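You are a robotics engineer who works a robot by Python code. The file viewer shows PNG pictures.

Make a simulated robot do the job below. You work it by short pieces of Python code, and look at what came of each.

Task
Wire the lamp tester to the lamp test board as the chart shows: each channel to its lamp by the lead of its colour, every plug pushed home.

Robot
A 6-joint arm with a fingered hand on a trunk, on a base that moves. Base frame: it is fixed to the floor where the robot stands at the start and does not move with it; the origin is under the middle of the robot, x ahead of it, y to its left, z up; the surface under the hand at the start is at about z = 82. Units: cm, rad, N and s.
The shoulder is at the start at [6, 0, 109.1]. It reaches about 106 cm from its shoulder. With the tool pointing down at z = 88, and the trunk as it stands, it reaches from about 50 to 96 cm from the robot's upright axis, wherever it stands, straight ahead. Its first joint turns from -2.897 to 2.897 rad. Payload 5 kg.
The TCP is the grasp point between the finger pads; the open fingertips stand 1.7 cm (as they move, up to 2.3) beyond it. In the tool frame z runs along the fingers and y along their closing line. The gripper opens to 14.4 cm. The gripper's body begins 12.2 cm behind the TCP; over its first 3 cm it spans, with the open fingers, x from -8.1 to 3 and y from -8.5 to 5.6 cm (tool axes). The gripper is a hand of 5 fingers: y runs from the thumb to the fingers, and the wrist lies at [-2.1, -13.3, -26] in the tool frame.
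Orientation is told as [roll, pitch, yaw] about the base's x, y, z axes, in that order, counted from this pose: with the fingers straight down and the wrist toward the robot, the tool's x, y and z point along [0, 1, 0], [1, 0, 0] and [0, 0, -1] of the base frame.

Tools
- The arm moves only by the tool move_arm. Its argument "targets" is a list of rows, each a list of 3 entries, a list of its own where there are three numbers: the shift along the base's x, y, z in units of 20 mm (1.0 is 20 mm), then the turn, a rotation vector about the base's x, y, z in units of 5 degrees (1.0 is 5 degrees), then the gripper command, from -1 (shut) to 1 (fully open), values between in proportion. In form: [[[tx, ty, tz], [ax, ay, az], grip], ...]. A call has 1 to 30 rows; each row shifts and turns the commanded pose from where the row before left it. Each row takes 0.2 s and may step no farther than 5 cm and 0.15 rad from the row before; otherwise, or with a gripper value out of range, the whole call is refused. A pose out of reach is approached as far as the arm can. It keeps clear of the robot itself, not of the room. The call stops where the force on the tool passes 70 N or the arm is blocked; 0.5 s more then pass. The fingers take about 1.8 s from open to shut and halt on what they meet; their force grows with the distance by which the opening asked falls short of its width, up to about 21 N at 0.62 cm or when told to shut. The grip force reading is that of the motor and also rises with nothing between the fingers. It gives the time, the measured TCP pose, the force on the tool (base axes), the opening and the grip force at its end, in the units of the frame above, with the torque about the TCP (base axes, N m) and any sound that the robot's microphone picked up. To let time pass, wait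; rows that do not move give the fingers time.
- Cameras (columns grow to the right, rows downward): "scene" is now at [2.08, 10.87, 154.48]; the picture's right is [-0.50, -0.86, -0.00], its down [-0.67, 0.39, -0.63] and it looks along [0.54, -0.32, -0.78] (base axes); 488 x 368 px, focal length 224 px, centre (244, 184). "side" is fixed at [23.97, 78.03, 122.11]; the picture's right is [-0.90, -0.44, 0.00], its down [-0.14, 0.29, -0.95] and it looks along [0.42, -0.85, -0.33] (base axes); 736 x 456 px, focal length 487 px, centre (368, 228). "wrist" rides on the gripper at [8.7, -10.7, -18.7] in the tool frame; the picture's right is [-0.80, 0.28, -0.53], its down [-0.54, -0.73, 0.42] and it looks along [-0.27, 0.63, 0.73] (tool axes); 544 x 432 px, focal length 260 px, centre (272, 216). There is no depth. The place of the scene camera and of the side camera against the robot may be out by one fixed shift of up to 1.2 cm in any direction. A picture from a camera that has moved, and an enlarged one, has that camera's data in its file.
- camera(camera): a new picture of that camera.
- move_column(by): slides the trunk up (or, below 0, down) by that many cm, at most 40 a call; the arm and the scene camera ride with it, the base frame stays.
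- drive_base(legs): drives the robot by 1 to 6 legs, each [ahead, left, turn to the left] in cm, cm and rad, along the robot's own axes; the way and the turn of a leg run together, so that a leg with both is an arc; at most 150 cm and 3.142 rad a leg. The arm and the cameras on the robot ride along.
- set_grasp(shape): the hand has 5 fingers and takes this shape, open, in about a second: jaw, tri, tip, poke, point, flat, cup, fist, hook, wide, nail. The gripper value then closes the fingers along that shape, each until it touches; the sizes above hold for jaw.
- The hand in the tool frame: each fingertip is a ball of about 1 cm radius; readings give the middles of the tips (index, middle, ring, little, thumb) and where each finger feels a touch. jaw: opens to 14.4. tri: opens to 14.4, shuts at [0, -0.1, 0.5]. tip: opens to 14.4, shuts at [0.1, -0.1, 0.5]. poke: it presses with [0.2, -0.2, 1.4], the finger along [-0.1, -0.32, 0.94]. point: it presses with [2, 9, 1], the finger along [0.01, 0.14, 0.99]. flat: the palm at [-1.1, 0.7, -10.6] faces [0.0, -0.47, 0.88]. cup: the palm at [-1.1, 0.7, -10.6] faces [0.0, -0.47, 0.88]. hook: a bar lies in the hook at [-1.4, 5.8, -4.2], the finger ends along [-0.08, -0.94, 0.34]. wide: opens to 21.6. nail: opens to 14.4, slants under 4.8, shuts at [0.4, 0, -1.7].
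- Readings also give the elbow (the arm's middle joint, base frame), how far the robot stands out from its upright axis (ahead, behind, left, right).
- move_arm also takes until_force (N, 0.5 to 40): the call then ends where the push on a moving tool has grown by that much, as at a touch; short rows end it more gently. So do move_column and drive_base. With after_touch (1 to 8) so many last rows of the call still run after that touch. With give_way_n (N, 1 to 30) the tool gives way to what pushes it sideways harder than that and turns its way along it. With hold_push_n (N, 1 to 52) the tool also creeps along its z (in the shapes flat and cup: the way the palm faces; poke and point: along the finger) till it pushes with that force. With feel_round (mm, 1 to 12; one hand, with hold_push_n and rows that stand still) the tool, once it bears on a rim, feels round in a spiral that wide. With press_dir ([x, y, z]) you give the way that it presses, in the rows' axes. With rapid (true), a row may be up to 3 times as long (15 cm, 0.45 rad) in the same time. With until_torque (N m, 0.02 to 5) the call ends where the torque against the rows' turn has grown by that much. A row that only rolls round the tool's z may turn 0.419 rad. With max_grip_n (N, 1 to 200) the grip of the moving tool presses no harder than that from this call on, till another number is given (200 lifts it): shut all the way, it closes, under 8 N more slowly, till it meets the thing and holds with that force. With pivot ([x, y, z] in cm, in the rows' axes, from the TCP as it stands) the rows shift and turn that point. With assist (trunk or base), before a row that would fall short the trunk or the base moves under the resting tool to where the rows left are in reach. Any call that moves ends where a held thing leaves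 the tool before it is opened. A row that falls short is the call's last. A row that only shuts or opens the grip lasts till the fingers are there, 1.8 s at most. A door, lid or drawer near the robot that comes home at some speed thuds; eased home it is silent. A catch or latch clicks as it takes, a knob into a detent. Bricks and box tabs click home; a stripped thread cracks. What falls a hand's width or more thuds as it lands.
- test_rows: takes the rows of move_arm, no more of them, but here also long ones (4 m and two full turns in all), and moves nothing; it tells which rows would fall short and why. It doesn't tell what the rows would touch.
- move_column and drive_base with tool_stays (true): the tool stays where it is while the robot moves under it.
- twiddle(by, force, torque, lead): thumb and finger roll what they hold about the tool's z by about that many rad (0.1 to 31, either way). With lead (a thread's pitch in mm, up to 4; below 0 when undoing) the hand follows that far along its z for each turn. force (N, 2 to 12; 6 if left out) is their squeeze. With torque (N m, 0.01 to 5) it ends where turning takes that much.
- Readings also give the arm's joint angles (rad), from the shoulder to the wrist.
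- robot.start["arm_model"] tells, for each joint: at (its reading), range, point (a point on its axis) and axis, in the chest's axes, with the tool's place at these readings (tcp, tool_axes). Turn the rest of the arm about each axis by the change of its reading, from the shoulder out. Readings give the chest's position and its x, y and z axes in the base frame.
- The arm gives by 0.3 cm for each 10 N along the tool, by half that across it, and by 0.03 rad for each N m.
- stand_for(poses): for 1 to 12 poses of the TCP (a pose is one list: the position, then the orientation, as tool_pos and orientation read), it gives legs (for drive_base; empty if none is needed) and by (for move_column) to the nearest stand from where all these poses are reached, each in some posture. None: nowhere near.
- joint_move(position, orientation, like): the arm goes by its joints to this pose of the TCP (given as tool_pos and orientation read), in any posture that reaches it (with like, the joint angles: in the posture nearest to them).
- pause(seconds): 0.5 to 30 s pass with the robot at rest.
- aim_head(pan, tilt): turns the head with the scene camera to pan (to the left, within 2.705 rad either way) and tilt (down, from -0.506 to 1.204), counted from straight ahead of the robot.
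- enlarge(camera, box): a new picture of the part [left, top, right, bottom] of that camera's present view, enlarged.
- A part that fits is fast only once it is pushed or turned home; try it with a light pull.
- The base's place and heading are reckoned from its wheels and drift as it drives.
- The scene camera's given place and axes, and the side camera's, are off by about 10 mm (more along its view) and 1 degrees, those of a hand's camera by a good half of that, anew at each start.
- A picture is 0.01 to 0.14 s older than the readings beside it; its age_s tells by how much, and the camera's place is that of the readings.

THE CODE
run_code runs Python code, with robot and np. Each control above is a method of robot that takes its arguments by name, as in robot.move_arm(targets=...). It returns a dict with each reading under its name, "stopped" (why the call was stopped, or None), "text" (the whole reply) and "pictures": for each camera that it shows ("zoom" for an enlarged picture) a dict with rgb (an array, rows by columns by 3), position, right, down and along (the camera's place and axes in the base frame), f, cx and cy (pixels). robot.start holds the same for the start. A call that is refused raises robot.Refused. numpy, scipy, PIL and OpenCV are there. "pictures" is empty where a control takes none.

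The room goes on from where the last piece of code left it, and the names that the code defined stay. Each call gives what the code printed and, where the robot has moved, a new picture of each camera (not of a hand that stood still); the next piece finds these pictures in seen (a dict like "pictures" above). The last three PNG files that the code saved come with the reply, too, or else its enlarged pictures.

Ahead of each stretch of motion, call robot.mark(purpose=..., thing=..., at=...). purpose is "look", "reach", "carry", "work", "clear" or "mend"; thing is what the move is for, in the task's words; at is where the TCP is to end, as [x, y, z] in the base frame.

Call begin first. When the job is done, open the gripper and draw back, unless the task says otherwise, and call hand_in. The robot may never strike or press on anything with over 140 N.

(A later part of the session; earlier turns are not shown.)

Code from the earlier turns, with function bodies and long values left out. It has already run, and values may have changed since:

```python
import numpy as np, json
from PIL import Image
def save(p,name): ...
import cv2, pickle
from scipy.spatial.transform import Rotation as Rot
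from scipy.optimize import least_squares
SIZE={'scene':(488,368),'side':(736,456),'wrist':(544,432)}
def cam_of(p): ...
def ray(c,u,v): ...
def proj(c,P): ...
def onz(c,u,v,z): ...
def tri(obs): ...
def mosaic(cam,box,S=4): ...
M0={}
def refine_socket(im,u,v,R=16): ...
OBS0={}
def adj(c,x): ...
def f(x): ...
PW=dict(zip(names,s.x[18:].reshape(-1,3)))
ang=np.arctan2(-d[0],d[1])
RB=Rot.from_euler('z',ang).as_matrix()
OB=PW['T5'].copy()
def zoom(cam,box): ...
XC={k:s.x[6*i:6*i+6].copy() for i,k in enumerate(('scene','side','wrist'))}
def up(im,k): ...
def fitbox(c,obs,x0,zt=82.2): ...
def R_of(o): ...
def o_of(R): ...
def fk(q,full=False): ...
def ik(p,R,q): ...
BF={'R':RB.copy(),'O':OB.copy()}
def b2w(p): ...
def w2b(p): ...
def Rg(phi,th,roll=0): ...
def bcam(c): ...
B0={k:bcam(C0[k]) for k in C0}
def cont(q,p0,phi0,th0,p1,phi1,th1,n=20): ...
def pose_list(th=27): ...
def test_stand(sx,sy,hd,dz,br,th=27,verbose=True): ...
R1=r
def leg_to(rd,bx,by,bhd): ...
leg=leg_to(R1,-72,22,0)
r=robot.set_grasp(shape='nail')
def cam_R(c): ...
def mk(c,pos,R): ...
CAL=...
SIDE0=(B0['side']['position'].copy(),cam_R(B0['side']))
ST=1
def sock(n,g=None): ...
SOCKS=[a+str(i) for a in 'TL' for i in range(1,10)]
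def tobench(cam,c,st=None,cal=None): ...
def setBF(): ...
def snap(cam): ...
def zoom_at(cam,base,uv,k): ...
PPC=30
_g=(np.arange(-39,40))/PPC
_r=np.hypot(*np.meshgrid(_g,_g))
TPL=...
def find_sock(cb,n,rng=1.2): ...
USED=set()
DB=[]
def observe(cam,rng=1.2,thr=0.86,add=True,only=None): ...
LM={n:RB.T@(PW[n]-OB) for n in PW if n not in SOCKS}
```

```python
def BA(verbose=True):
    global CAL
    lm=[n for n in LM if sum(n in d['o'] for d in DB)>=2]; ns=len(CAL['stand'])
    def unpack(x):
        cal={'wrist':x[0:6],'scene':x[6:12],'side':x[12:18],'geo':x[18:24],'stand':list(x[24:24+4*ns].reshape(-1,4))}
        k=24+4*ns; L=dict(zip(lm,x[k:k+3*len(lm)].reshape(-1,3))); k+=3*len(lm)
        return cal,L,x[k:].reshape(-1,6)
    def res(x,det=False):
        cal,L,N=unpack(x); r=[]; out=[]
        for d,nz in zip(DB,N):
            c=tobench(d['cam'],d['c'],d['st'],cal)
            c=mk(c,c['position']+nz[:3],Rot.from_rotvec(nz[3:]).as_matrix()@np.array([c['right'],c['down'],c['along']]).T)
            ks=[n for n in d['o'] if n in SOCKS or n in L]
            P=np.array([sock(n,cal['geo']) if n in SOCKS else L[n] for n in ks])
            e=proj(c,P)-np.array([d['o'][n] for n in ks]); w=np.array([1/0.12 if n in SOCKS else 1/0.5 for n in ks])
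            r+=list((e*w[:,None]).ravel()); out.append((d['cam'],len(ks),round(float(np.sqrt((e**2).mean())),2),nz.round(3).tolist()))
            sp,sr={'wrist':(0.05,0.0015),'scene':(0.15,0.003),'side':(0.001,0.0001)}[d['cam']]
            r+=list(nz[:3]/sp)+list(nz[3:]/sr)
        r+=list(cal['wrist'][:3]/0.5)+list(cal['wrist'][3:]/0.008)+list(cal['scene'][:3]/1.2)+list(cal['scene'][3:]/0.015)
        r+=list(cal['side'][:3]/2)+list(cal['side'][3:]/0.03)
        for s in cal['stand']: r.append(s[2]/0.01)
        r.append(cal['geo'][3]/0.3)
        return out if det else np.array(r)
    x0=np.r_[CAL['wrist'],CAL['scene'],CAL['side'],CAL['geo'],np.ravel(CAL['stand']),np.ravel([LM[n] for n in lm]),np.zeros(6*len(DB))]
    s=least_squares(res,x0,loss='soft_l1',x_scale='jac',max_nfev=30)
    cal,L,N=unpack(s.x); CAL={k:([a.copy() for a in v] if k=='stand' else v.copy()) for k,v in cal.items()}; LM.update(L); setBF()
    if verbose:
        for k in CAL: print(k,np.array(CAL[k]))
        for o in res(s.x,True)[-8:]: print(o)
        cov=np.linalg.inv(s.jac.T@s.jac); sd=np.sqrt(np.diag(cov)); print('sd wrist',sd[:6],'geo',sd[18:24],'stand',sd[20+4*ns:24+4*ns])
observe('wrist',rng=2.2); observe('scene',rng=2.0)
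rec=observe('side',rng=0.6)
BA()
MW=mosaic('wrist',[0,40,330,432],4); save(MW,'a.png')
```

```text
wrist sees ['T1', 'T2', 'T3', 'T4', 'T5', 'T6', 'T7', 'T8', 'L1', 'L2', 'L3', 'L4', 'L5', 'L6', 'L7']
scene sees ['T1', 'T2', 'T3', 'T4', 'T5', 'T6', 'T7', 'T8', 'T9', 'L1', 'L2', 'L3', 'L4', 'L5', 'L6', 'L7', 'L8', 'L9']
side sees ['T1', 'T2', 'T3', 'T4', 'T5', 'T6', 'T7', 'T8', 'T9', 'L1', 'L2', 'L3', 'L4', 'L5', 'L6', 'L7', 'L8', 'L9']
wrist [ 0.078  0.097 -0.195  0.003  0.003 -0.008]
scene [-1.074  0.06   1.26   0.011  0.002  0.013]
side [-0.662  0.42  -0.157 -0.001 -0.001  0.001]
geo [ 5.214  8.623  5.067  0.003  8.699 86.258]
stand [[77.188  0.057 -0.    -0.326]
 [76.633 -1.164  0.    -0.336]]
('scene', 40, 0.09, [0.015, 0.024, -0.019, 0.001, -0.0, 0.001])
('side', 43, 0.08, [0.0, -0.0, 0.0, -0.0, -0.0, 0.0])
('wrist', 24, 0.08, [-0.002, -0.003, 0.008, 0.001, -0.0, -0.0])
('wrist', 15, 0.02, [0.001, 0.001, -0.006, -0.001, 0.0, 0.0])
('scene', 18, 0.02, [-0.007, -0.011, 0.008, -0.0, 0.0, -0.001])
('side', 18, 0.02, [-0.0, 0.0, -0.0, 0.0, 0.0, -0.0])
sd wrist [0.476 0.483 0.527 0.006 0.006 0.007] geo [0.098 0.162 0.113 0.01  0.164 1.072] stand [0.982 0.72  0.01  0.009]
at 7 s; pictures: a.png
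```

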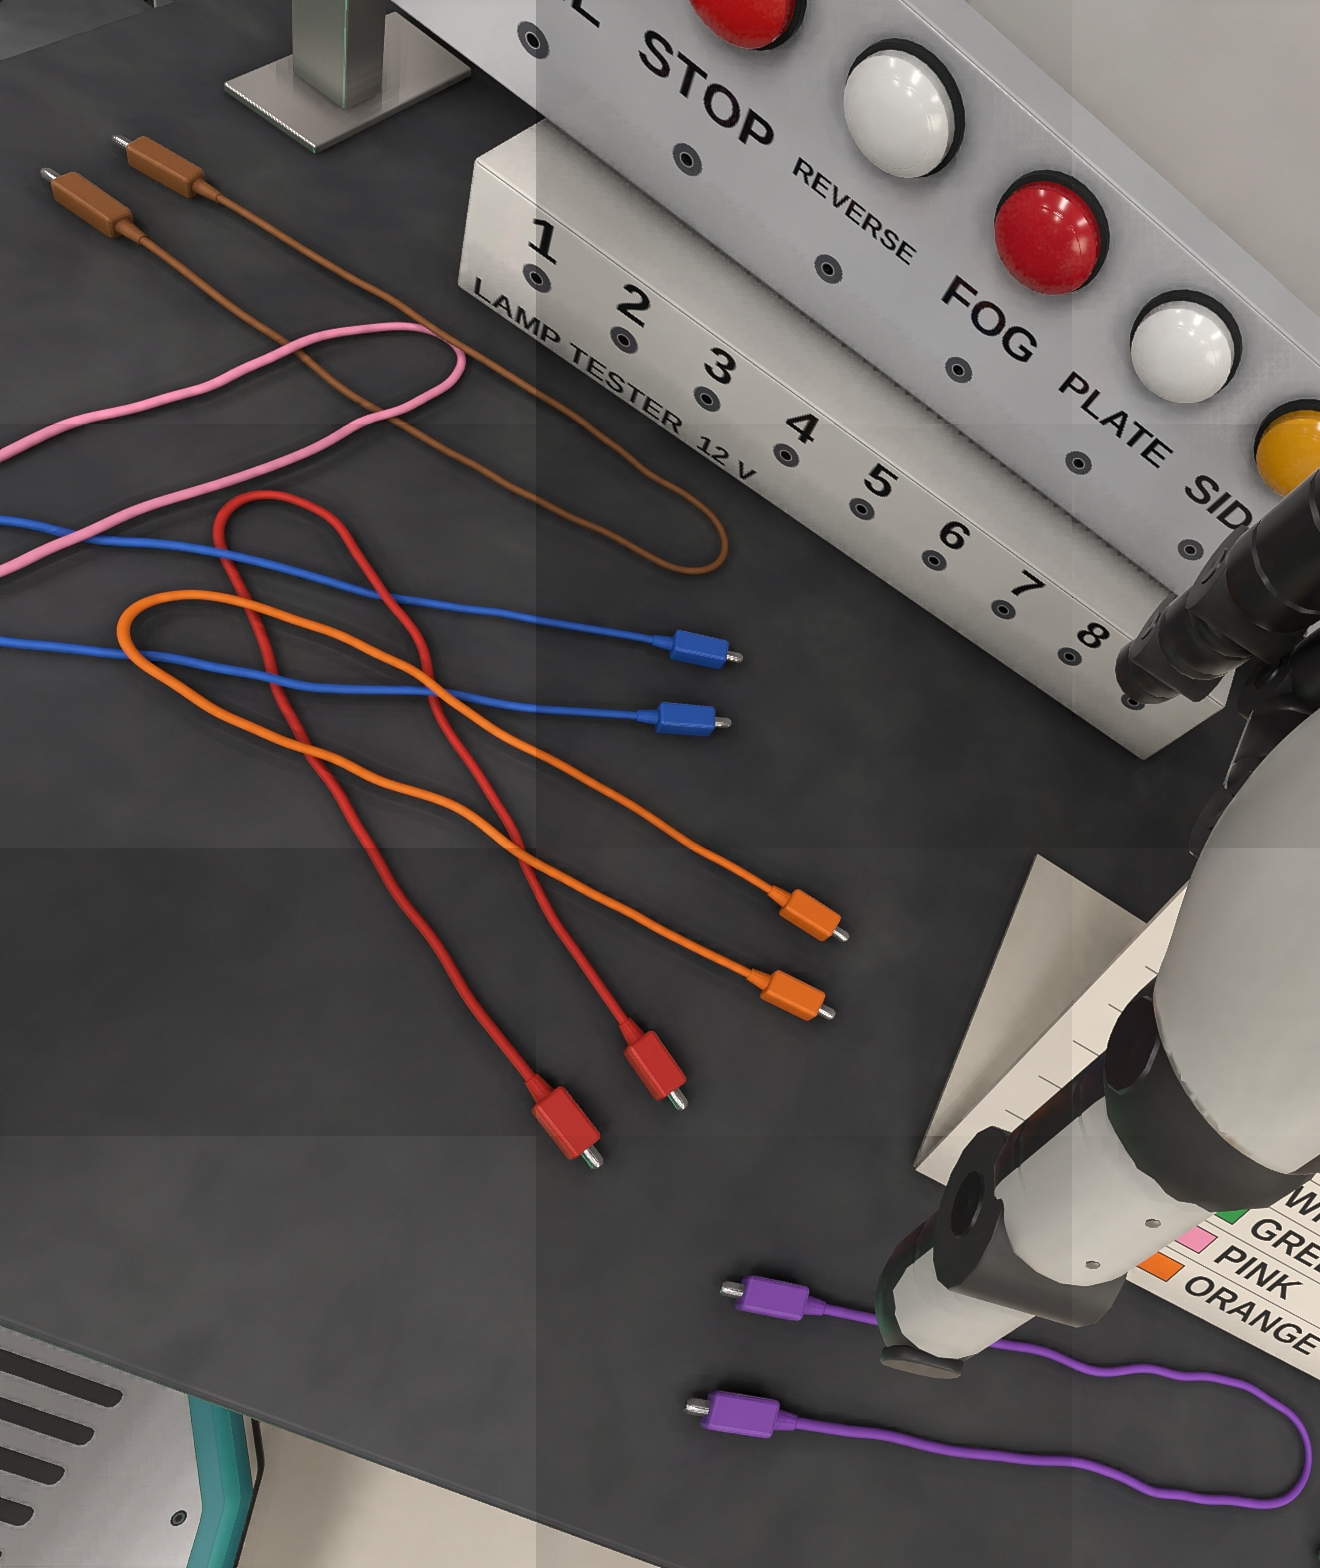

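```python
LAST={'r':r,'g':1.0,'phi':90.}
def G(w): return float(np.clip(w/7.2-1,-1,1))
def pose_b(rd=None):
    rd=rd or LAST['r']; return w2b(rd['tool_pos']),BF['R'].T@R_of(rd['orientation'])
def par_of(R,phi_near=None):
    # R = Rz(phi) Rx(roll) M(th): tool y = Rz Rx (0,-1,0)
    y=R[:,1]; roll=np.degrees(np.arcsin(-y[2])); phi=np.degrees(np.arctan2(y[0],-y[1]))
    pn=LAST['phi'] if phi_near is None else phi_near
    phi+=360*np.round((pn-phi)/360)
    M=(Rot.from_euler('z',phi,degrees=True).as_matrix()@Rot.from_euler('x',roll,degrees=True).as_matrix()).T@R
    return phi,np.degrees(np.arctan2(M[2,0],M[0,0])),roll
def here():
    p,R=pose_b(); return np.r_[p,par_of(R)]
def path(wps,v=3.5,w=7.0,blend=0.45,start=None,acc=3):
    """wps: (x,y,z,phi,th,roll); v cm and w degrees per row at most"""
    W=[here() if start is None else np.array(start,float)]+[np.r_[np.array(a,float),np.zeros(6-len(a))] for a in wps]
    pts=[W[0]]
    def L(a,b): return max(np.linalg.norm((b-a)[:3])/v,np.linalg.norm((b-a)[3:])/w,1e-6)
    for i in range(1,len(W)-1):
        a,b,c=W[i-1:i+2]; l1,l2=L(a,b),L(b,c); d=blend*min(l1,l2)
        s,e=b+(a-b)*d/l1,b+(c-b)*d/l2
        for t in np.linspace(0,1,12): pts.append((1-t)**2*s+2*t*(1-t)*b+t*t*e)
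    pts.append(W[-1]); pts=np.array(pts)
    S=np.r_[0,np.cumsum([L(a,b) for a,b in zip(pts[:-1],pts[1:])])]
    n=1
    while True:
        pr=np.minimum(1,np.minimum(np.arange(1,n+1),np.arange(n,0,-1))/acc)
        if pr.sum()>=S[-1]: break
        n+=1
    s=np.cumsum(pr)/pr.sum()*S[-1]
    return np.vstack([W[0],np.array([np.interp(s,S,pts[:,k]) for k in range(6)]).T])
def rows_of(P,g):
    rows=[]; gs=g if np.ndim(g) else [g]*(len(P)-1)
    for a,b,gg in zip(P[:-1],P[1:],gs):
        d=BF['R']@(b[:3]-a[:3]); rv=BF['R']@Rot.from_matrix(Rg(*b[3:])@Rg(*a[3:]).T).as_rotvec()
        rows.append([[float(x) for x in d/2],[float(x) for x in rv/np.radians(5)],float(gg)])
    return rows
def chest(rd=None):
    rd=rd or LAST['r']; return w2b(rd['chest position']),BF['R'].T@np.array(rd['chest axes']).T
def joints_along(P,q=None,ch=None):
    cp,cR=ch or chest(); q=np.array(LAST['r']['joint angles']) if q is None else q; out=[];es=[]
    for a in P:
        q,e=ik(cR.T@(a[:3]-cp),cR.T@Rg(*a[3:]),q); out.append(q); es.append(e)
    return np.array(out),np.array(es)
def brief(r):
    print('t',r['clock'],'stopped:',r['stopped'],'| pose',here(),'| F',BF['R'].T@np.array(r['contact_force']),'w',r['gripper_width'],'gf',r['grasp_force'],'| q',r['joint angles'])
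def go(P,g=None,**kw):
    g=LAST['g'] if g is None else g
    rows=rows_of(P,g)
    nch=int(np.ceil(len(rows)/30)); k=int(np.ceil(len(rows)/nch))
    for i in range(0,len(rows),k):
        r=robot.move_arm(targets=rows[i:i+k],**kw); LAST['r']=r; LAST['g']=rows[min(i+k,len(rows))-1][2]; LAST['phi']=P[min(i+k,len(rows))][3]
        if r['stopped']: break
    brief(r); return r
def mark(purpose,thing,at): robot.mark(purpose=purpose,thing=thing,at=[round(float(v),2) for v in b2w(np.array(at)[:3])])
print(here(),chest())
P=path([(-22,-1,108,30,10),(-17,3,97,-25,27)])
Q,E=joints_along(P)
for a,q,e in zip(P,Q,E): print(a,q,round(e,2))
print(robot.test_rows(targets=rows_of(P,G(2.6)))['text'])
```

```text
[-32.477  -8.958 115.07   90.251   0.     -0.   ] (array([-72.837,  22.122, 109.05 ]), array([[ 1.   , -0.006,  0.   ],
       [ 0.006,  1.   , -0.   ],
       [-0.   ,  0.   ,  1.   ]]))
[-32.477  -8.958 115.07   90.251   0.     -0.   ] [ 1.013 -0.156  0.     1.908  0.251  1.29  -1.577] 0.0
[-32.078  -8.655 114.801  87.958   0.381   0.   ] [ 0.997 -0.166  0.     1.925  0.255  1.251 -1.513] 0.0
[-31.28   -8.049 114.262  83.371   1.142   0.   ] [ 0.964 -0.186  0.     1.957  0.256  1.174 -1.383] 0.0
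[-30.084  -7.14  113.455  76.491   2.284   0.   ] [ 0.909 -0.212  0.     2.002  0.243  1.062 -1.176] 0.0
[-28.888  -6.232 112.648  69.61    3.426   0.   ] [ 0.85  -0.233  0.     2.043  0.207  0.955 -0.951] 0.0
[-27.691  -5.323 111.841  62.73    4.568   0.   ] [ 0.786 -0.249  0.     2.079  0.142  0.858 -0.703] 0.0
[-26.495  -4.414 111.033  55.85    5.71    0.   ] [ 0.717 -0.259  0.     2.109  0.04   0.777 -0.426] 0.01
[-25.339  -3.534 110.189  48.981   6.916   0.   ] [ 0.648 -0.261  0.     2.135 -0.096  0.716 -0.126] 0.01
[-24.254  -2.706 109.28   42.133   8.235   0.   ] [ 0.579 -0.256  0.     2.156 -0.258  0.679  0.189] 0.01
[-23.254  -1.938 108.294  35.312   9.688   0.   ] [ 0.513 -0.245  0.     2.175 -0.431  0.667  0.504] 0.01
[-22.329  -1.224 107.242  28.516  11.258   0.   ] [ 0.449 -0.227  0.     2.19  -0.602  0.679  0.807] 0.0
[-21.487  -0.57  106.114  21.753  12.958   0.   ] [ 0.388 -0.202  0.     2.202 -0.758  0.709  1.089] 0.0
[-20.723   0.029 104.92   15.02   14.776   0.   ] [ 0.33  -0.172  0.     2.212 -0.895  0.752  1.347] 0.0
[-20.041   0.568 103.653   8.322  16.721   0.   ] [ 0.275 -0.135  0.     2.218 -1.01   0.805  1.582] 0.0
[-19.423   1.062 102.331   1.653  18.762   0.   ] [ 0.223 -0.092  0.     2.22  -1.105  0.866  1.795] 0.0
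[-18.817   1.546 100.998  -5.01   20.821   0.   ] [ 0.172 -0.04   0.     2.212 -1.181  0.935  1.987] 0.0
[-18.212   2.031  99.665 -11.673  22.881   0.   ] [ 0.123  0.021  0.     2.195 -1.236  1.011  2.156] 0.0
[-17.606   2.515  98.333 -18.337  24.94    0.   ] [ 0.077  0.089  0.     2.166 -1.274  1.091  2.305] 0.0
[-17.202   2.838  97.444 -22.779  26.313   0.   ] [ 0.049  0.139  0.     2.141 -1.29   1.145  2.394] 0.0
[-17.   3.  97. -25.  27.   0.] [ 0.036  0.165  0.     2.126 -1.296  1.172  2.436] 0.0
every row is in reach
fingertips at the last pose, as now bent (base frame): [[56.4, 1.5, 96.5], [59.0, 10.3, 102.1], [57.6, 12.5, 101.7], [56.5, 13.9, 101.8], [67.4, 13.1, 96.7]]
at 7 s; pictures: scene, wrist, side
```

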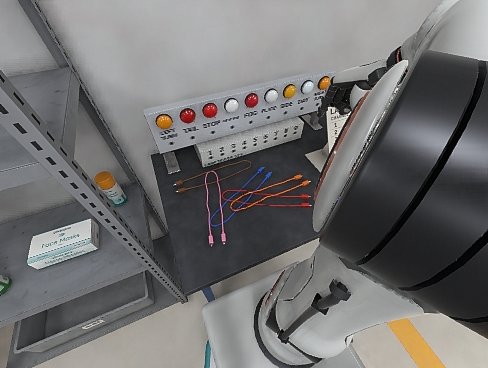

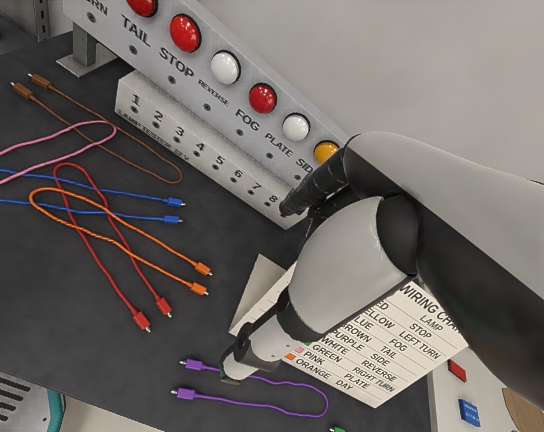

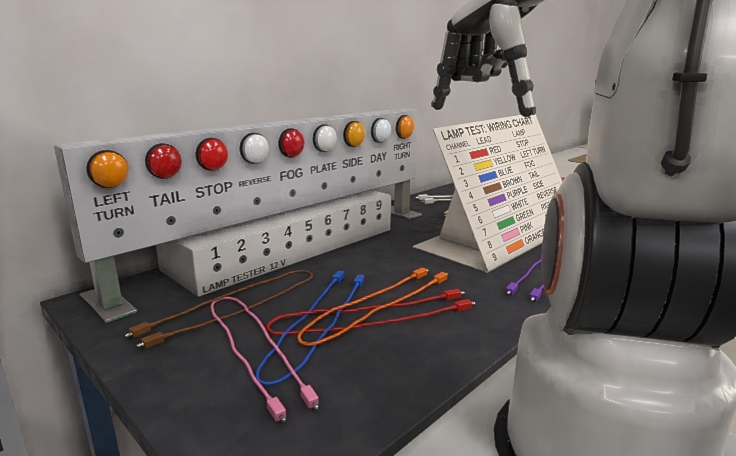

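```python
mark('reach','blue lead plug',P[-1])
r=go(P,G(2.6)); print(r['fingertips'])
observe('wrist',rng=1.5); BA()
MS=mosaic('side',[200,0,600,340],3); save(MS,'a.png')
```

```text
t 12.3 stopped: None | pose [-16.915   3.041  96.95  -24.914  27.158  -0.344] | F [0.883 0.203 0.8  ] w 2.4 gf 0.0 | q [0.037, 0.159, 0.0, 2.136, -1.304, 1.169, 2.442]
[[0.26, 2.41, -1.58], [-1.24, -0.5, -6.65], [-3.6, -0.97, -7.9], [-5.16, -1.09, -8.8], [0.35, -2.46, -1.63]]
wrist sees ['T5']
wrist [ 0.079  0.404 -0.369  0.001  0.003 -0.006]
scene [-0.778  0.068  1.394  0.01   0.004  0.014]
side [-0.116  0.017 -0.052 -0.001 -0.     0.001]
geo [ 5.178  8.563  5.04   0.003  8.635 86.549]
stand [[76.528 -0.304 -0.    -0.328]
 [75.928 -1.144  0.    -0.338]]
('scene', 40, 0.09, [0.022, 0.023, -0.021, 0.001, -0.001, 0.001])
('side', 43, 0.08, [0.0, -0.0, 0.0, -0.0, -0.0, 0.0])
('wrist', 24, 0.08, [-0.002, -0.002, 0.007, 0.001, -0.0, -0.0])
('wrist', 15, 0.02, [0.001, -0.0, -0.006, -0.001, 0.0, 0.0])
('scene', 18, 0.02, [-0.014, -0.011, 0.009, -0.001, 0.0, -0.001])
('side', 18, 0.02, [-0.0, 0.0, -0.0, 0.0, 0.0, -0.0])
('wrist', 1, 0.0, [0.001, 0.001, -0.0, 0.0, -0.0, 0.0])
sd wrist [0.266 0.378 0.564 0.006 0.005 0.006] geo [0.082 0.135 0.105 0.01  0.131 1.053] stand [0.354 0.338 0.01  0.008]
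at 12 s; pictures: scene, wrist, side, a.png
```

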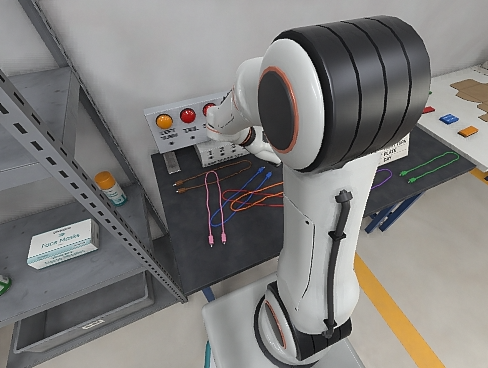

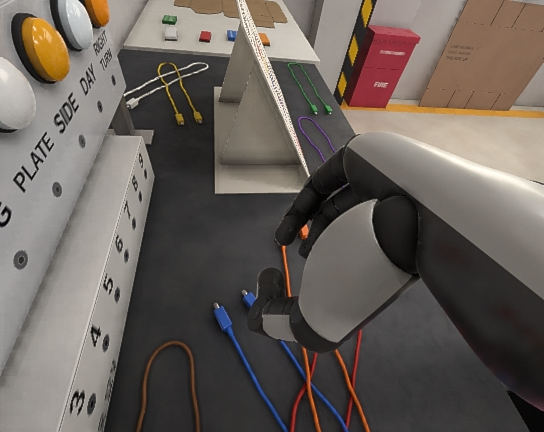

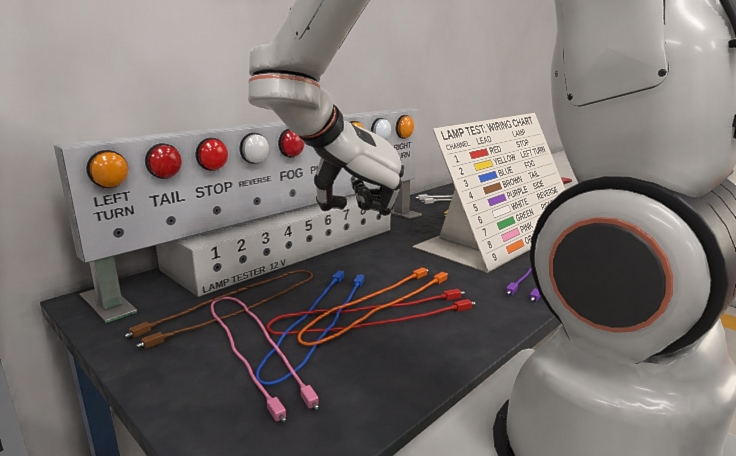

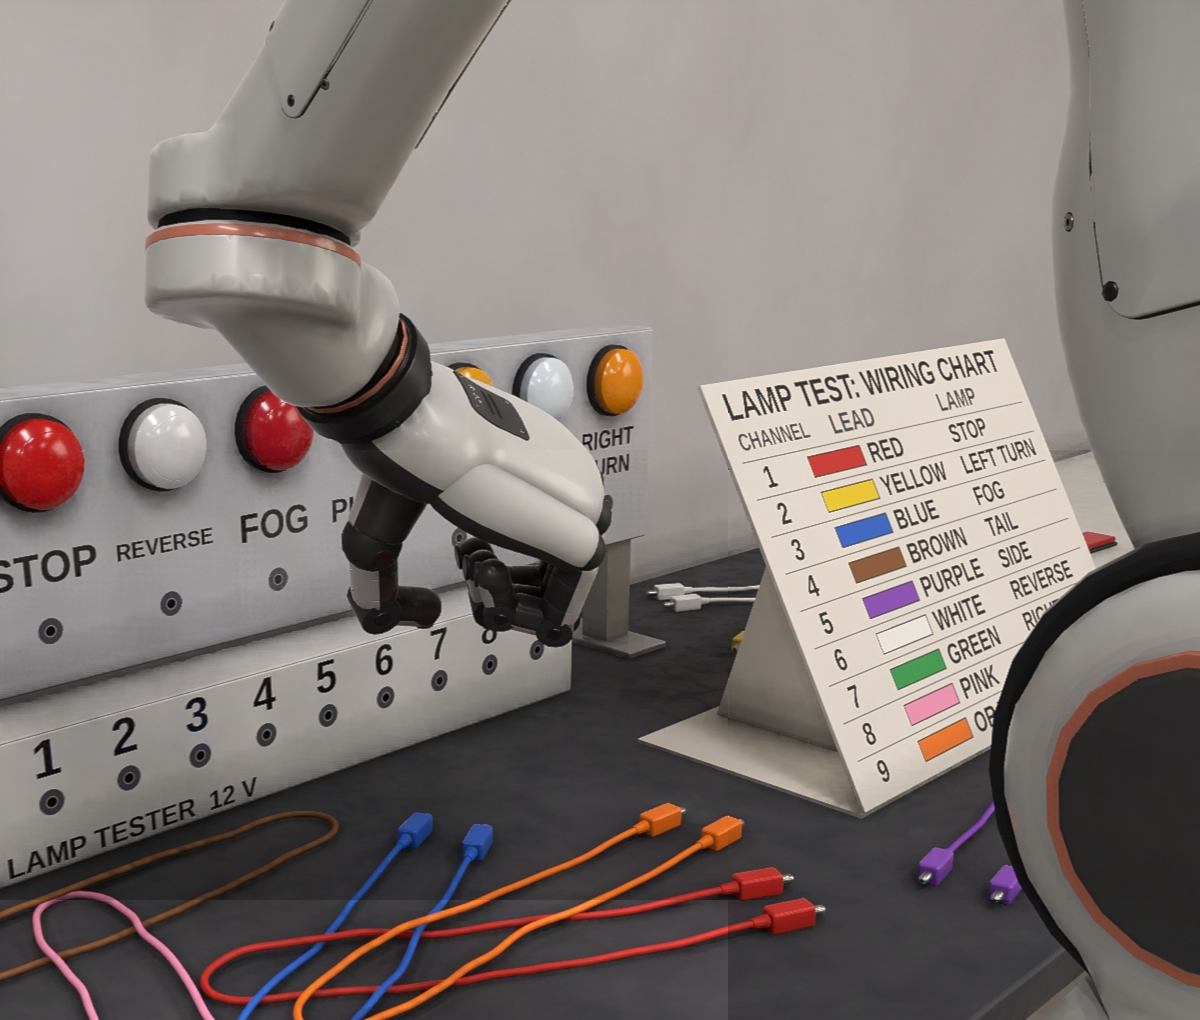

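```python
MW2=mosaic('wrist',[0,30,400,432],3); cb=tobench('wrist',MW2); im=MW2['rgb'].copy()
for n in SOCKS:
    cv2.circle(im,tuple((proj(cb,sock(n))).astype(int).tolist()),2,(255,0,0),-1)
    if n in('T3','T4','T5','T6','T7','L6','L7','L8'): print(n,find_sock(cb,n,2.5),proj(cb,sock(n)))
Image.fromarray(im).save('a.png')
ZY=zoom('wrist',[110,50,230,145]); Image.fromarray(up(ZY['rgb'],2)).save('b.png')
z=zoom('side',[300,140,420,225]); Image.fromarray(up(z['rgb'],2)).save('c.png')
```

```text
T3 (array([ 275.351, 1122.678]), 0.957641065120697) [ 274.264 1120.611]
T4 (array([318.329, 939.011]), 0.9566320776939392) [317.688 938.447]
T5 (array([352.127, 794.52 ]), 0.9550467729568481) [351.977 794.606]
T6 (array([379.463, 677.641]), 0.9554206728935242) [379.739 678.146]
T7 (array([402.074, 581.259]), 0.9544106125831604) [402.676 581.928]
L6 (array([171.925, 479.105]), 0.9477920532226562) [172.3   481.341]
L7 (array([246.501, 334.54 ]), 0.952489972114563) [246.97  337.128]
L8 (array([300.3  , 230.218]), 0.9677233695983887) [301.218 232.358]
at 12 s; pictures: a.png, b.png, c.png
```

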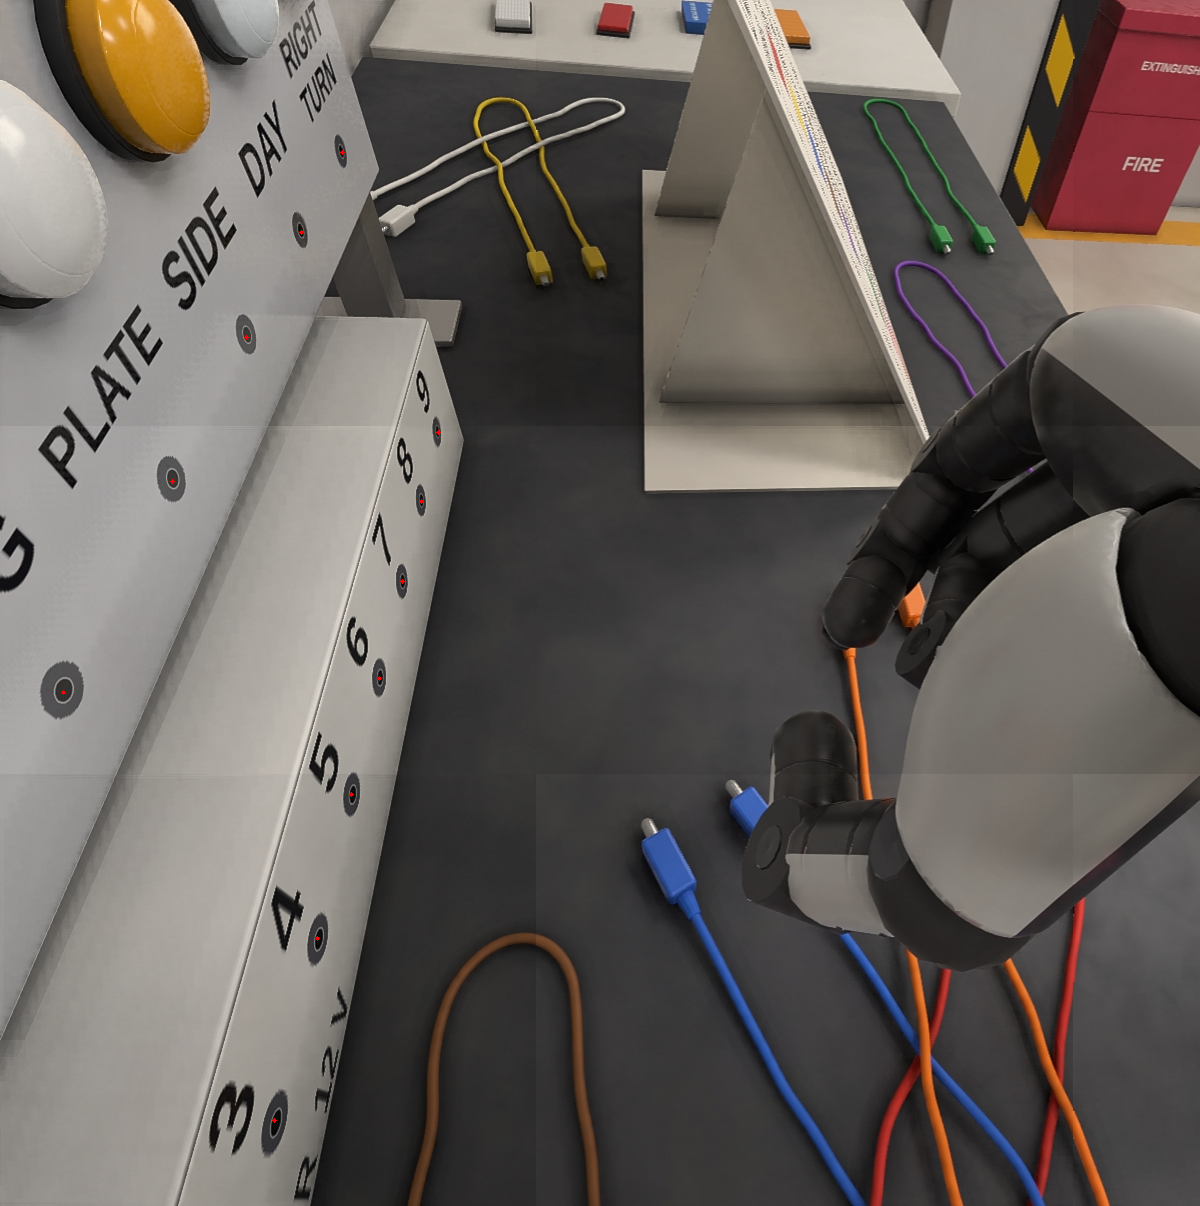

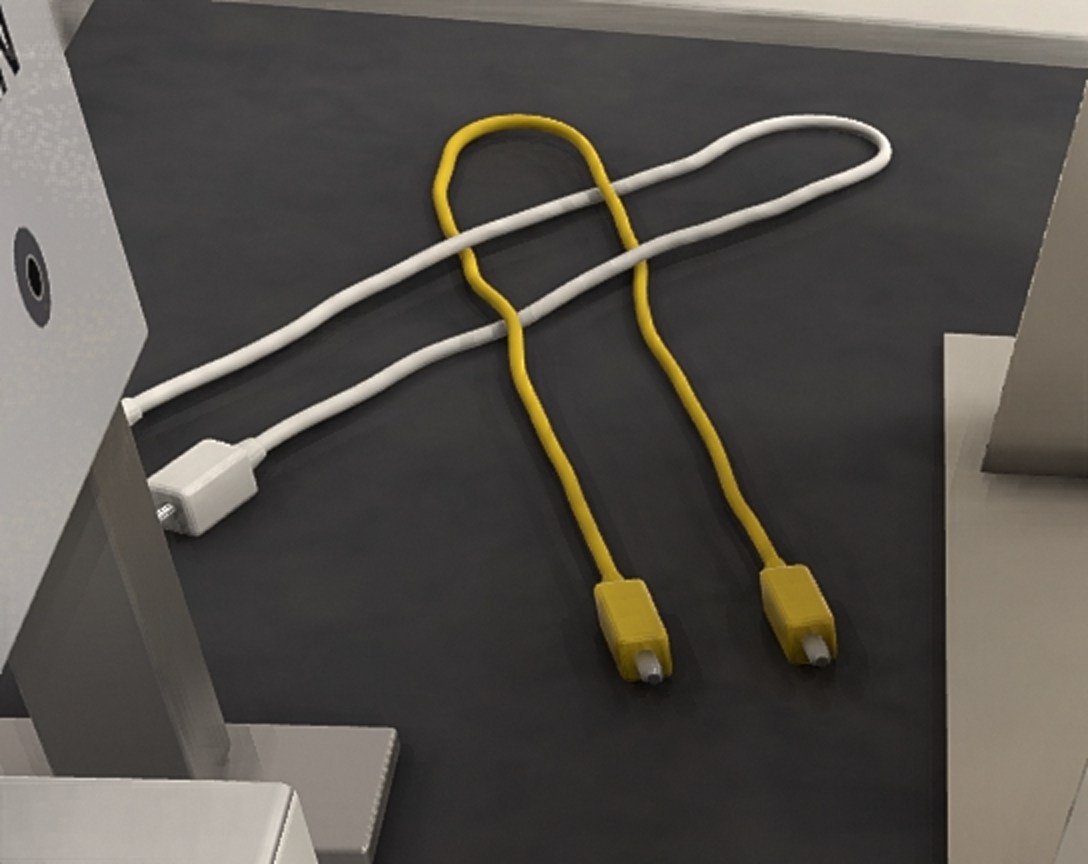

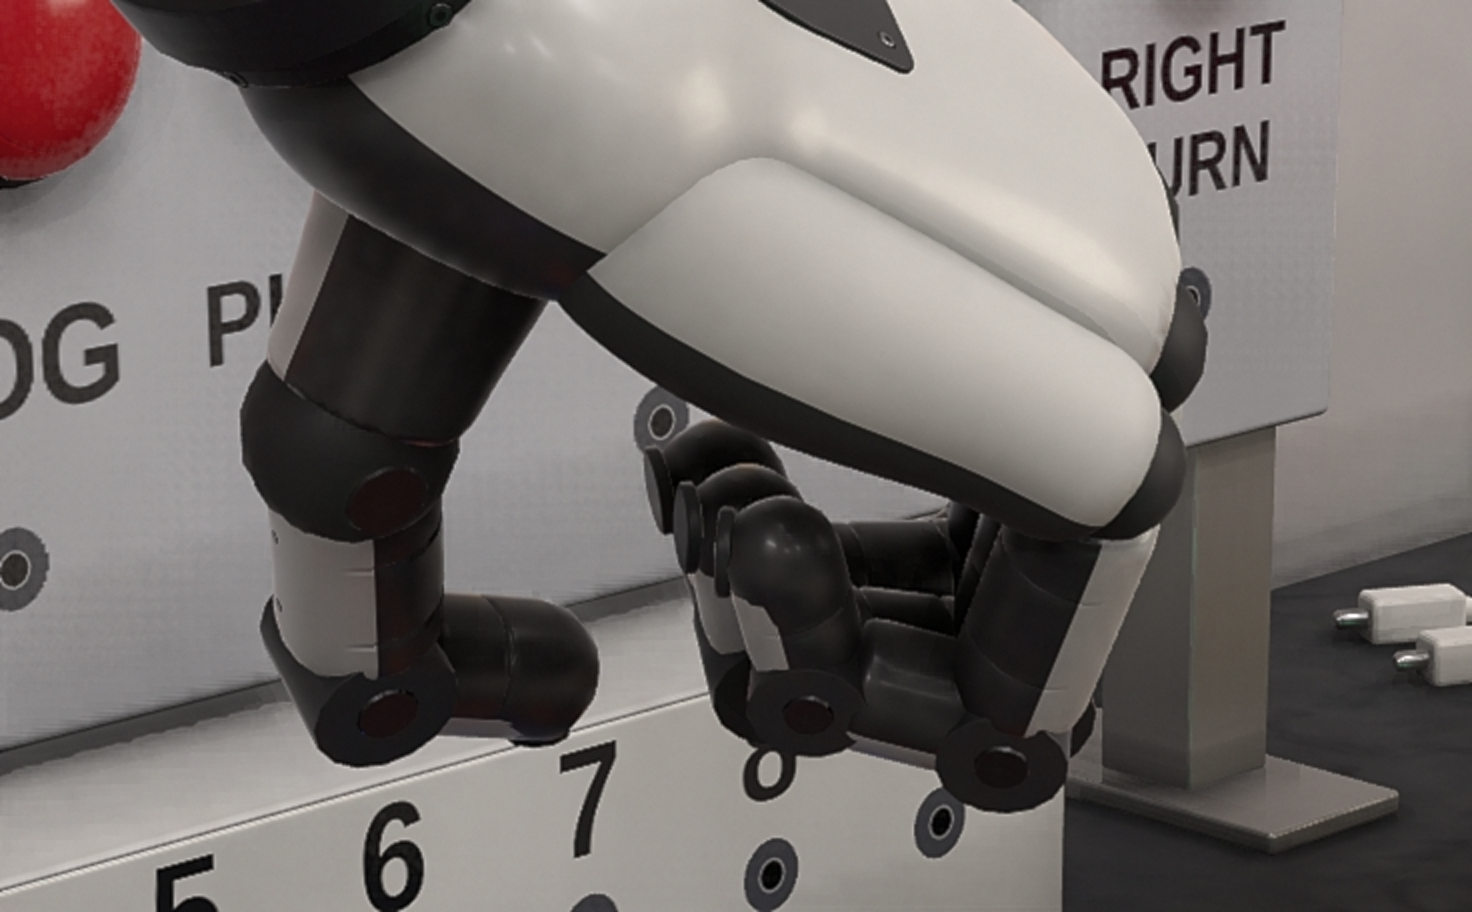

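```python
DB.pop(); observe('wrist',rng=1.0); BA()
p,R=pose_b()
def tool_cam(cb):
    p,R=pose_b(); return mk(cb,R.T@(cb['position']-p),R.T@cam_R(cb))
cs=tool_cam(tobench('side',z)); cw=tool_cam(tobench('wrist',MW2)); print('wrist cam in tool',cw['position'])
def onx(c,u,v,x):
    d=ray(c,u,v); return c['position']+d*(x-c['position'][0])/d[0]
for n,uv,x in (('thumb IP',(388,710),-0.6),('thumb MCP',(388,498),-1.0),('thumb tip end',(598,665),0.35),('thumb nail',(545,742),0.35),('little PIP',(1001,767),-6.7),('little DIP',(808,715),-6.3),('little MCP',(1140,470),-6.6),('little tip',(785,548),-5.2)):
    P_=onx(cs,uv[0]/2,uv[1]/2,x); print(n,P_,'h27',(Rg(0,27)@(P_-[0.3,0,-1.6])))
print('thumb IP from wrist',onx(cw,768,848,1.4),'thumb end',onx(cw,812,712,0.35),'index end',onx(cw,848,646,0.26), 'index DIP',onx(cw,868,535,1.2),'index PIP',onx(cw,922,455,1.3))
print(proj(cs,np.array(r['fingertips']))*2); print(proj(cw,np.array(r['fingertips'])))
print('px/cm side',cs['f']*2/np.linalg.norm(cs['position']),'wrist',cw['f']/((np.array([0.35,-2.4,-1.6])-cw['position'])@cw['along']))
cy=tobench('wrist',ZY)
for n,uv in (('ylA tip',(654,678)),('ylA back',(610,578)),('ylB tip',(822,660)),('ylB back',(773,562)),('whB tip',(160,517)),('whB back',(260,447)),('whA back',(135,408))): print(n,onz(cy,uv[0]/2,uv[1]/2,82.9))
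for n,uv in (('yl loop',(515,120)),('wh loop',(850,125)),('x1',(465,243)),('x2',(510,322)),('x3',(607,190)),('x4',(637,255)),('plate',(945,337)),('rib',(985,470))): print(n,onz(cy,uv[0]/2,uv[1]/2,82.5))
cm=tobench('wrist',MW2)
for n,uv in (('rib1',(661,401)),('plate',(645,490)),('bench',(355,60)),('bench',(945,102))): print(n,onz(cm,*uv,82.5))
print({k:LM[k] for k in LM})
```

```text
wrist sees ['T3', 'T4', 'T5', 'T6', 'T7', 'T8', 'T9', 'L5', 'L6', 'L7', 'L8', 'L9']
wrist [-0.059  0.486 -0.627  0.005  0.007 -0.006]
scene [-0.661  0.364  1.316  0.015  0.002  0.014]
side [-0.158 -0.118 -0.169 -0.001 -0.006  0.001]
geo [ 5.166  8.543  4.978  0.     8.645 86.967]
stand [[76.407 -0.278 -0.    -0.327]
 [75.904 -0.97   0.    -0.336]]
('scene', 40, 0.09, [0.02, 0.027, -0.024, 0.001, -0.001, 0.0])
('side', 43, 0.08, [0.0, -0.0, 0.0, -0.0, -0.0, 0.0])
('wrist', 24, 0.08, [-0.002, -0.003, 0.009, 0.0, -0.0, 0.0])
('wrist', 15, 0.02, [0.0, 0.0, -0.009, -0.0, 0.0, 0.001])
('scene', 18, 0.02, [-0.017, -0.016, 0.01, -0.0, 0.0, -0.001])
('side', 18, 0.02, [-0.0, 0.0, -0.0, 0.0, 0.0, -0.0])
('wrist', 12, 0.05, [0.002, 0.002, 0.002, 0.0, 0.0, -0.001])
sd wrist [0.249 0.341 0.647 0.002 0.003 0.005] geo [0.026 0.043 0.029 0.009 0.046 0.744] stand [0.149 0.24  0.01  0.006]
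wrist cam in tool [  8.646 -11.321 -19.121]
thumb IP [-0.6   -4.825 -2.684] h27 [-1.294  4.825  0.557]
thumb MCP [-1.    -5.409 -7.387] h27 [-3.786  5.409  4.566]
thumb tip end [ 0.35  -1.119 -2.247] h27 [-0.249  1.119  0.599]
thumb nail [ 0.35  -1.792 -0.673] h27 [ 0.466  1.792 -0.804]
little PIP [-6.7    2.414 -6.246] h27 [-8.346 -2.414  0.961]
little DIP [-6.3   -0.615 -7.335] h27 [-8.484  0.615  2.113]
little MCP [ -6.6     3.461 -11.716] h27 [-10.741  -3.461   5.881]
little tip [-5.2  -0.97 -9.58] h27 [-8.523  0.97   4.613]
thumb IP from wrist [ 1.4   -5.429 -3.5  ] thumb end [ 0.35  -0.495 -1.082] index end [ 0.26   1.642 -1.777] index DIP [ 1.2    5.064 -2.589] index PIP [ 1.3    7.213 -4.67 ]
[[804.709 677.551]
 [704.604 516.704]
 [733.874 561.823]
 [767.809 588.193]
 [511.589 702.293]]
[[ 850.895  628.202]
 [ 990.445  680.415]
 [1100.151  732.415]
 [1179.378  760.423]
 [ 801.558  769.152]]
px/cm side 62.39958139870412 wrist 37.79617141957263
ylA tip [ -3.663 -41.96   82.9  ]
ylA back [ -2.229 -46.61   82.9  ]
ylB tip [ -7.751 -43.038  82.9  ]
ylB back [ -6.338 -47.739  82.9  ]
whB tip [  9.127 -48.728  82.9  ]
whB back [  7.333 -52.582  82.9  ]
whA back [ 10.81  -54.375  82.9  ]
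yl loop [  3.248 -76.013  82.5  ]
wh loop [ -7.711 -77.63   82.5  ]
x1 [  3.756 -66.571  82.5  ]
x2 [  1.894 -61.494  82.5  ]
x3 [ -0.115 -71.069  82.5  ]
x4 [ -1.391 -66.493  82.5  ]
plate [-10.916 -62.165  82.5  ]
rib [-12.031 -54.007  82.5  ]
rib1 [-12.024 -28.74   82.5  ]
plate [-10.909 -20.319  82.5  ]
bench [ 18.326 -83.134  82.5  ]
bench [-46.669 -84.512  82.5  ]
{'tester_tl': array([ 0.171, 24.662, 91.31 ]), 'tester_bl': array([-0.001, 24.611, 82.777]), 'board_tl': array([  5.206,  39.482, 109.653]), 'board_bl': array([ 5.185, 39.546, 92.129]), 'board_tr': array([  5.186, -39.564, 109.693]), 'chart_tl': array([-15.174, -19.998, 108.89 ]), 'chart_bl': array([-30.004, -19.921,  83.059]), 'chart_tr': array([-15.285, -61.428, 108.898]), 'chart_br': array([-30.038, -61.627,  83.061]), 'chart_back': array([-11.056, -19.953,  82.857]), 'foot_fl': array([ 2.036, 39.151, 82.948]), 'foot_fr': array([ 2.133, 34.312, 82.889]), 'pinkA': array([-35.888,  32.534,  83.181]), 'pinkB': array([-36.788,  28.535,  83.135]), 'brownA': array([-5.104, 38.625, 83.278]), 'brownB': array([-8.969, 38.48 , 83.289]), 'redA': array([-32.233,  -8.503,  83.276]), 'redB': array([-35.649,  -6.619,  83.322]), 'purA': array([-37.731, -13.845,  83.367]), 'purB': array([-41.907, -14.579,  83.363]), 'orA': array([-21.747, -11.683,  83.255]), 'orB': array([-25.524, -12.889,  83.418]), 'blA': array([-10.797,   0.777,  83.094]), 'blB': array([-14.673,  -0.683,  83.157]), 'whA': array([ 12.762, -49.88 ,  83.115]), 'whB': array([  9.128, -47.822,  83.211]), 'grA': array([-37.635, -48.516,  83.398])}
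at 12 s; pictures: 149_zoom.png, 150_zoom.png, 151_zoom.png
```

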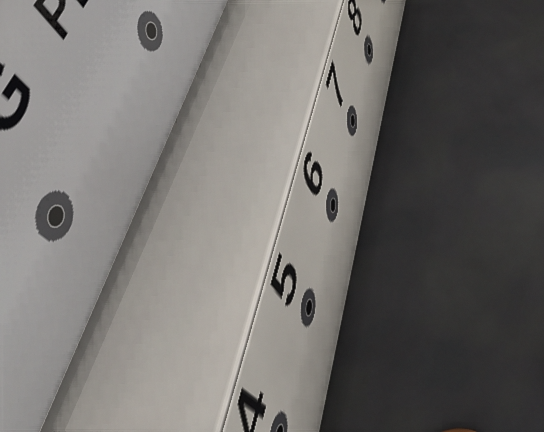

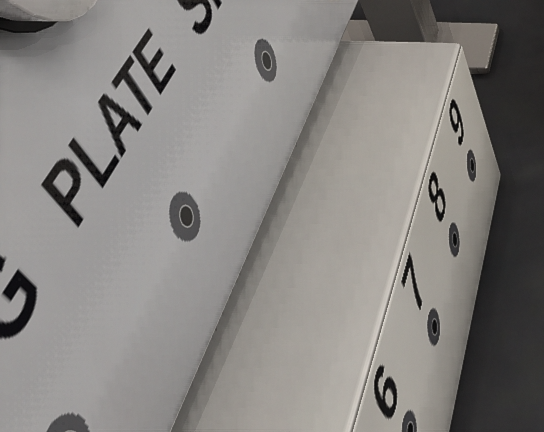

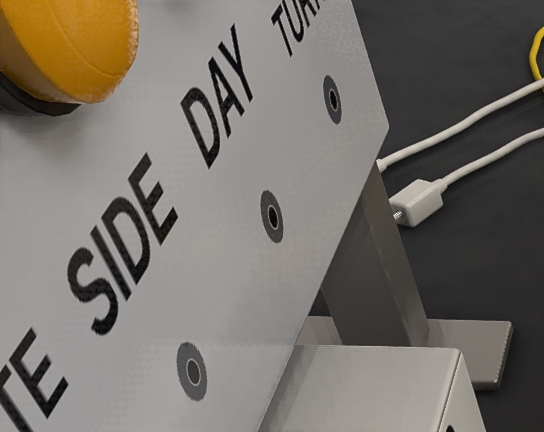

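```python
# fingertip observations: (cam, raw cam, stand, world point, uv, sigma px)
FT=[]
def addft(cam,c,tip,uv,sg,rd=None):
    rd=rd or LAST['r']; Pw=np.array(rd['tool_pos'])+R_of(rd['orientation'])@np.array(tip)
    FT.append((cam,{k:v for k,v in c.items() if k!='rgb'},ST,Pw,np.array(uv,float),sg))
addft('wrist',MW2,r['fingertips'][4],(813,754),5); addft('wrist',MW2,r['fingertips'][0],(854,615),5)
addft('side',z,r['fingertips'][4],(533/2,664/2),5)
TOUCH=[]
def BA(verbose=True):
    global CAL
    lm=[n for n in LM if sum(n in d['o'] for d in DB)>=2]; ns=len(CAL['stand'])
    def unpack(x):
        cal={'wrist':x[0:6],'scene':x[6:12],'side':x[12:18],'geo':x[18:24],'stand':list(x[24:24+4*ns].reshape(-1,4))}
        k=24+4*ns; L=dict(zip(lm,x[k:k+3*len(lm)].reshape(-1,3))); k+=3*len(lm)
        return cal,L,x[k:].reshape(-1,6)
    def res(x,det=False):
        cal,L,N=unpack(x); r=[]; out=[]
        for d,nz in zip(DB,N):
            c=tobench(d['cam'],d['c'],d['st'],cal)
            c=mk(c,c['position']+nz[:3],Rot.from_rotvec(nz[3:]).as_matrix()@np.array([c['right'],c['down'],c['along']]).T)
            ks=[n for n in d['o'] if n in SOCKS or n in L]
            P=np.array([sock(n,cal['geo']) if n in SOCKS else L[n] for n in ks])
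            e=proj(c,P)-np.array([d['o'][n] for n in ks]); w=np.array([1/0.12 if n in SOCKS else 1/0.5 for n in ks])
            r+=list((e*w[:,None]).ravel()); out.append((d['cam'],len(ks),round(float(np.sqrt((e**2).mean())),2),nz.round(3).tolist()))
            sp,sr={'wrist':(0.05,0.0015),'scene':(0.15,0.003),'side':(0.001,0.0001)}[d['cam']]
            r+=list(nz[:3]/sp)+list(nz[3:]/sr)
        for cam,c,st,Pw,uv,sg in FT:
            s=cal['stand'][st]; Pb=Rot.from_euler('z',s[3]).as_matrix().T@(Pw-s[:3])
            e=proj(tobench(cam,c,st,cal),Pb)-uv; r+=list(e/sg); out.append(('ft',cam,e.round(1)))
        r+=list(cal['wrist'][:3]/0.5)+list(cal['wrist'][3:]/0.008)+list(cal['scene'][:3]/1.2)+list(cal['scene'][3:]/0.015)
        r+=list(cal['side'][:3]/2)+list(cal['side'][3:]/0.03)
        for s in cal['stand']: r.append(s[2]/0.01)
        r.append(cal['geo'][3]/0.3)
        return out if det else np.array(r)
    x0=np.r_[CAL['wrist'],CAL['scene'],CAL['side'],CAL['geo'],np.ravel(CAL['stand']),np.ravel([LM[n] for n in lm]),np.zeros(6*len(DB))]
    s=least_squares(res,x0,loss='soft_l1',x_scale='jac',max_nfev=30)
    cal,L,N=unpack(s.x); CAL={k:([a.copy() for a in v] if k=='stand' else v.copy()) for k,v in cal.items()}; LM.update(L); setBF()
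    if verbose:
        for k in CAL: print(k,np.array(CAL[k]))
        for o in res(s.x,True)[-(4+len(FT)):]: print(o)
        cov=np.linalg.inv(s.jac.T@s.jac); sd=np.sqrt(np.diag(cov)); print('sd wrist',sd[:6],'geo',sd[18:24],'stand',sd[20+4*ns:24+4*ns])
BA()
print({k:LM[k] for k in ('tester_bl','chart_tl','board_tl','blA','pinkA','orA')})
cb=tobench('side',MS); im=MS['rgb'].copy()
cp,cR=chest(); pp,RR,pts,axs=fk(np.array(r['joint angles']),True); pts=pts@cR.T+cp; axs=axs@cR.T
def dot(P,col,rad=0):
    u=proj(cb,P); cv2.circle(im,(int(u[0]),int(u[1])),3,col,-1)
    if rad: cv2.circle(im,(int(u[0]),int(u[1])),int(rad*cb['f']/((P-cb['position'])@cb['along'])),col,1)
W=pts[5]; dot(W,(255,0,0),7); dot(W+axs[5]*5,(0,255,0)); dot(W-axs[4]*10,(0,0,255),4.5); dot(pts[6],(255,0,255),3.5)
p,R=pose_b(); dot(p+R@np.array([8.7,-10.7,-18.7]),(255,255,0),2.5); dot(p,(0,255,255))
Image.fromarray(im[:700,:750]).save('a.png'); print(W,axs[4],axs[5],axs[6])
cm=tobench('wrist',MW2)
def ony(c,u,v,y):
    d=ray(c,u,v); return c['position']+d*(y-c['position'][1])/d[1]
print('dome',ony(cm,210,100,-17.1),ony(cm,106,215,-8.5))
c0=tobench('side',M0['side'],0); print(onx(c0,228,182,4.98),onx(c0,228,291,4.98),onx(c0,170,236,4.98))
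```

```text
wrist [-0.286  0.845 -0.264  0.006  0.008 -0.005]
scene [-0.702  0.771  1.443  0.016  0.002  0.015]
side [-0.613  0.237 -0.715 -0.001 -0.007  0.001]
geo [ 5.197  8.596  5.005  0.002  8.699 86.224]
stand [[76.665 -0.296 -0.001 -0.328]
 [76.098 -1.124  0.001 -0.337]]
('wrist', 15, 0.02, [0.01, 0.018, -0.001, -0.0, -0.0, 0.002])
('scene', 18, 0.02, [-0.014, 0.001, 0.01, -0.0, 0.0, -0.001])
('side', 18, 0.02, [-0.0, 0.0, -0.0, 0.0, 0.0, -0.0])
('wrist', 12, 0.05, [0.002, -0.007, -0.023, 0.001, -0.0, -0.001])
('ft', 'wrist', array([-3.2,  5.3]))
('ft', 'wrist', array([4.6, 2.5]))
('ft', 'side', array([-8.8, -0.3]))
sd wrist [0.126 0.096 0.237 0.002 0.003 0.004] geo [0.025 0.041 0.028 0.009 0.044 0.164] stand [0.131 0.144 0.01  0.005]
{'tester_bl': array([ 0.001, 24.762, 82.01 ]), 'chart_tl': array([-15.278, -20.127, 108.263]), 'board_tl': array([  5.231,  39.723, 109.049]), 'blA': array([-10.85 ,   0.784,  82.309]), 'pinkA': array([-36.104,  32.733,  82.407]), 'orA': array([-21.87 , -11.763,  82.478])}
[-23.466  21.137 119.149] [ 0.748 -0.023 -0.663] [-0.172  0.233 -0.957] [ 0.077 -0.702 -0.708]
dome [  2.416 -17.1   104.407] [  2.091  -8.5   104.877]
[  4.98   34.137 108.074] [  4.98   35.035 102.581] [  4.98   37.207 105.778]
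at 12 s; pictures: a.png
```

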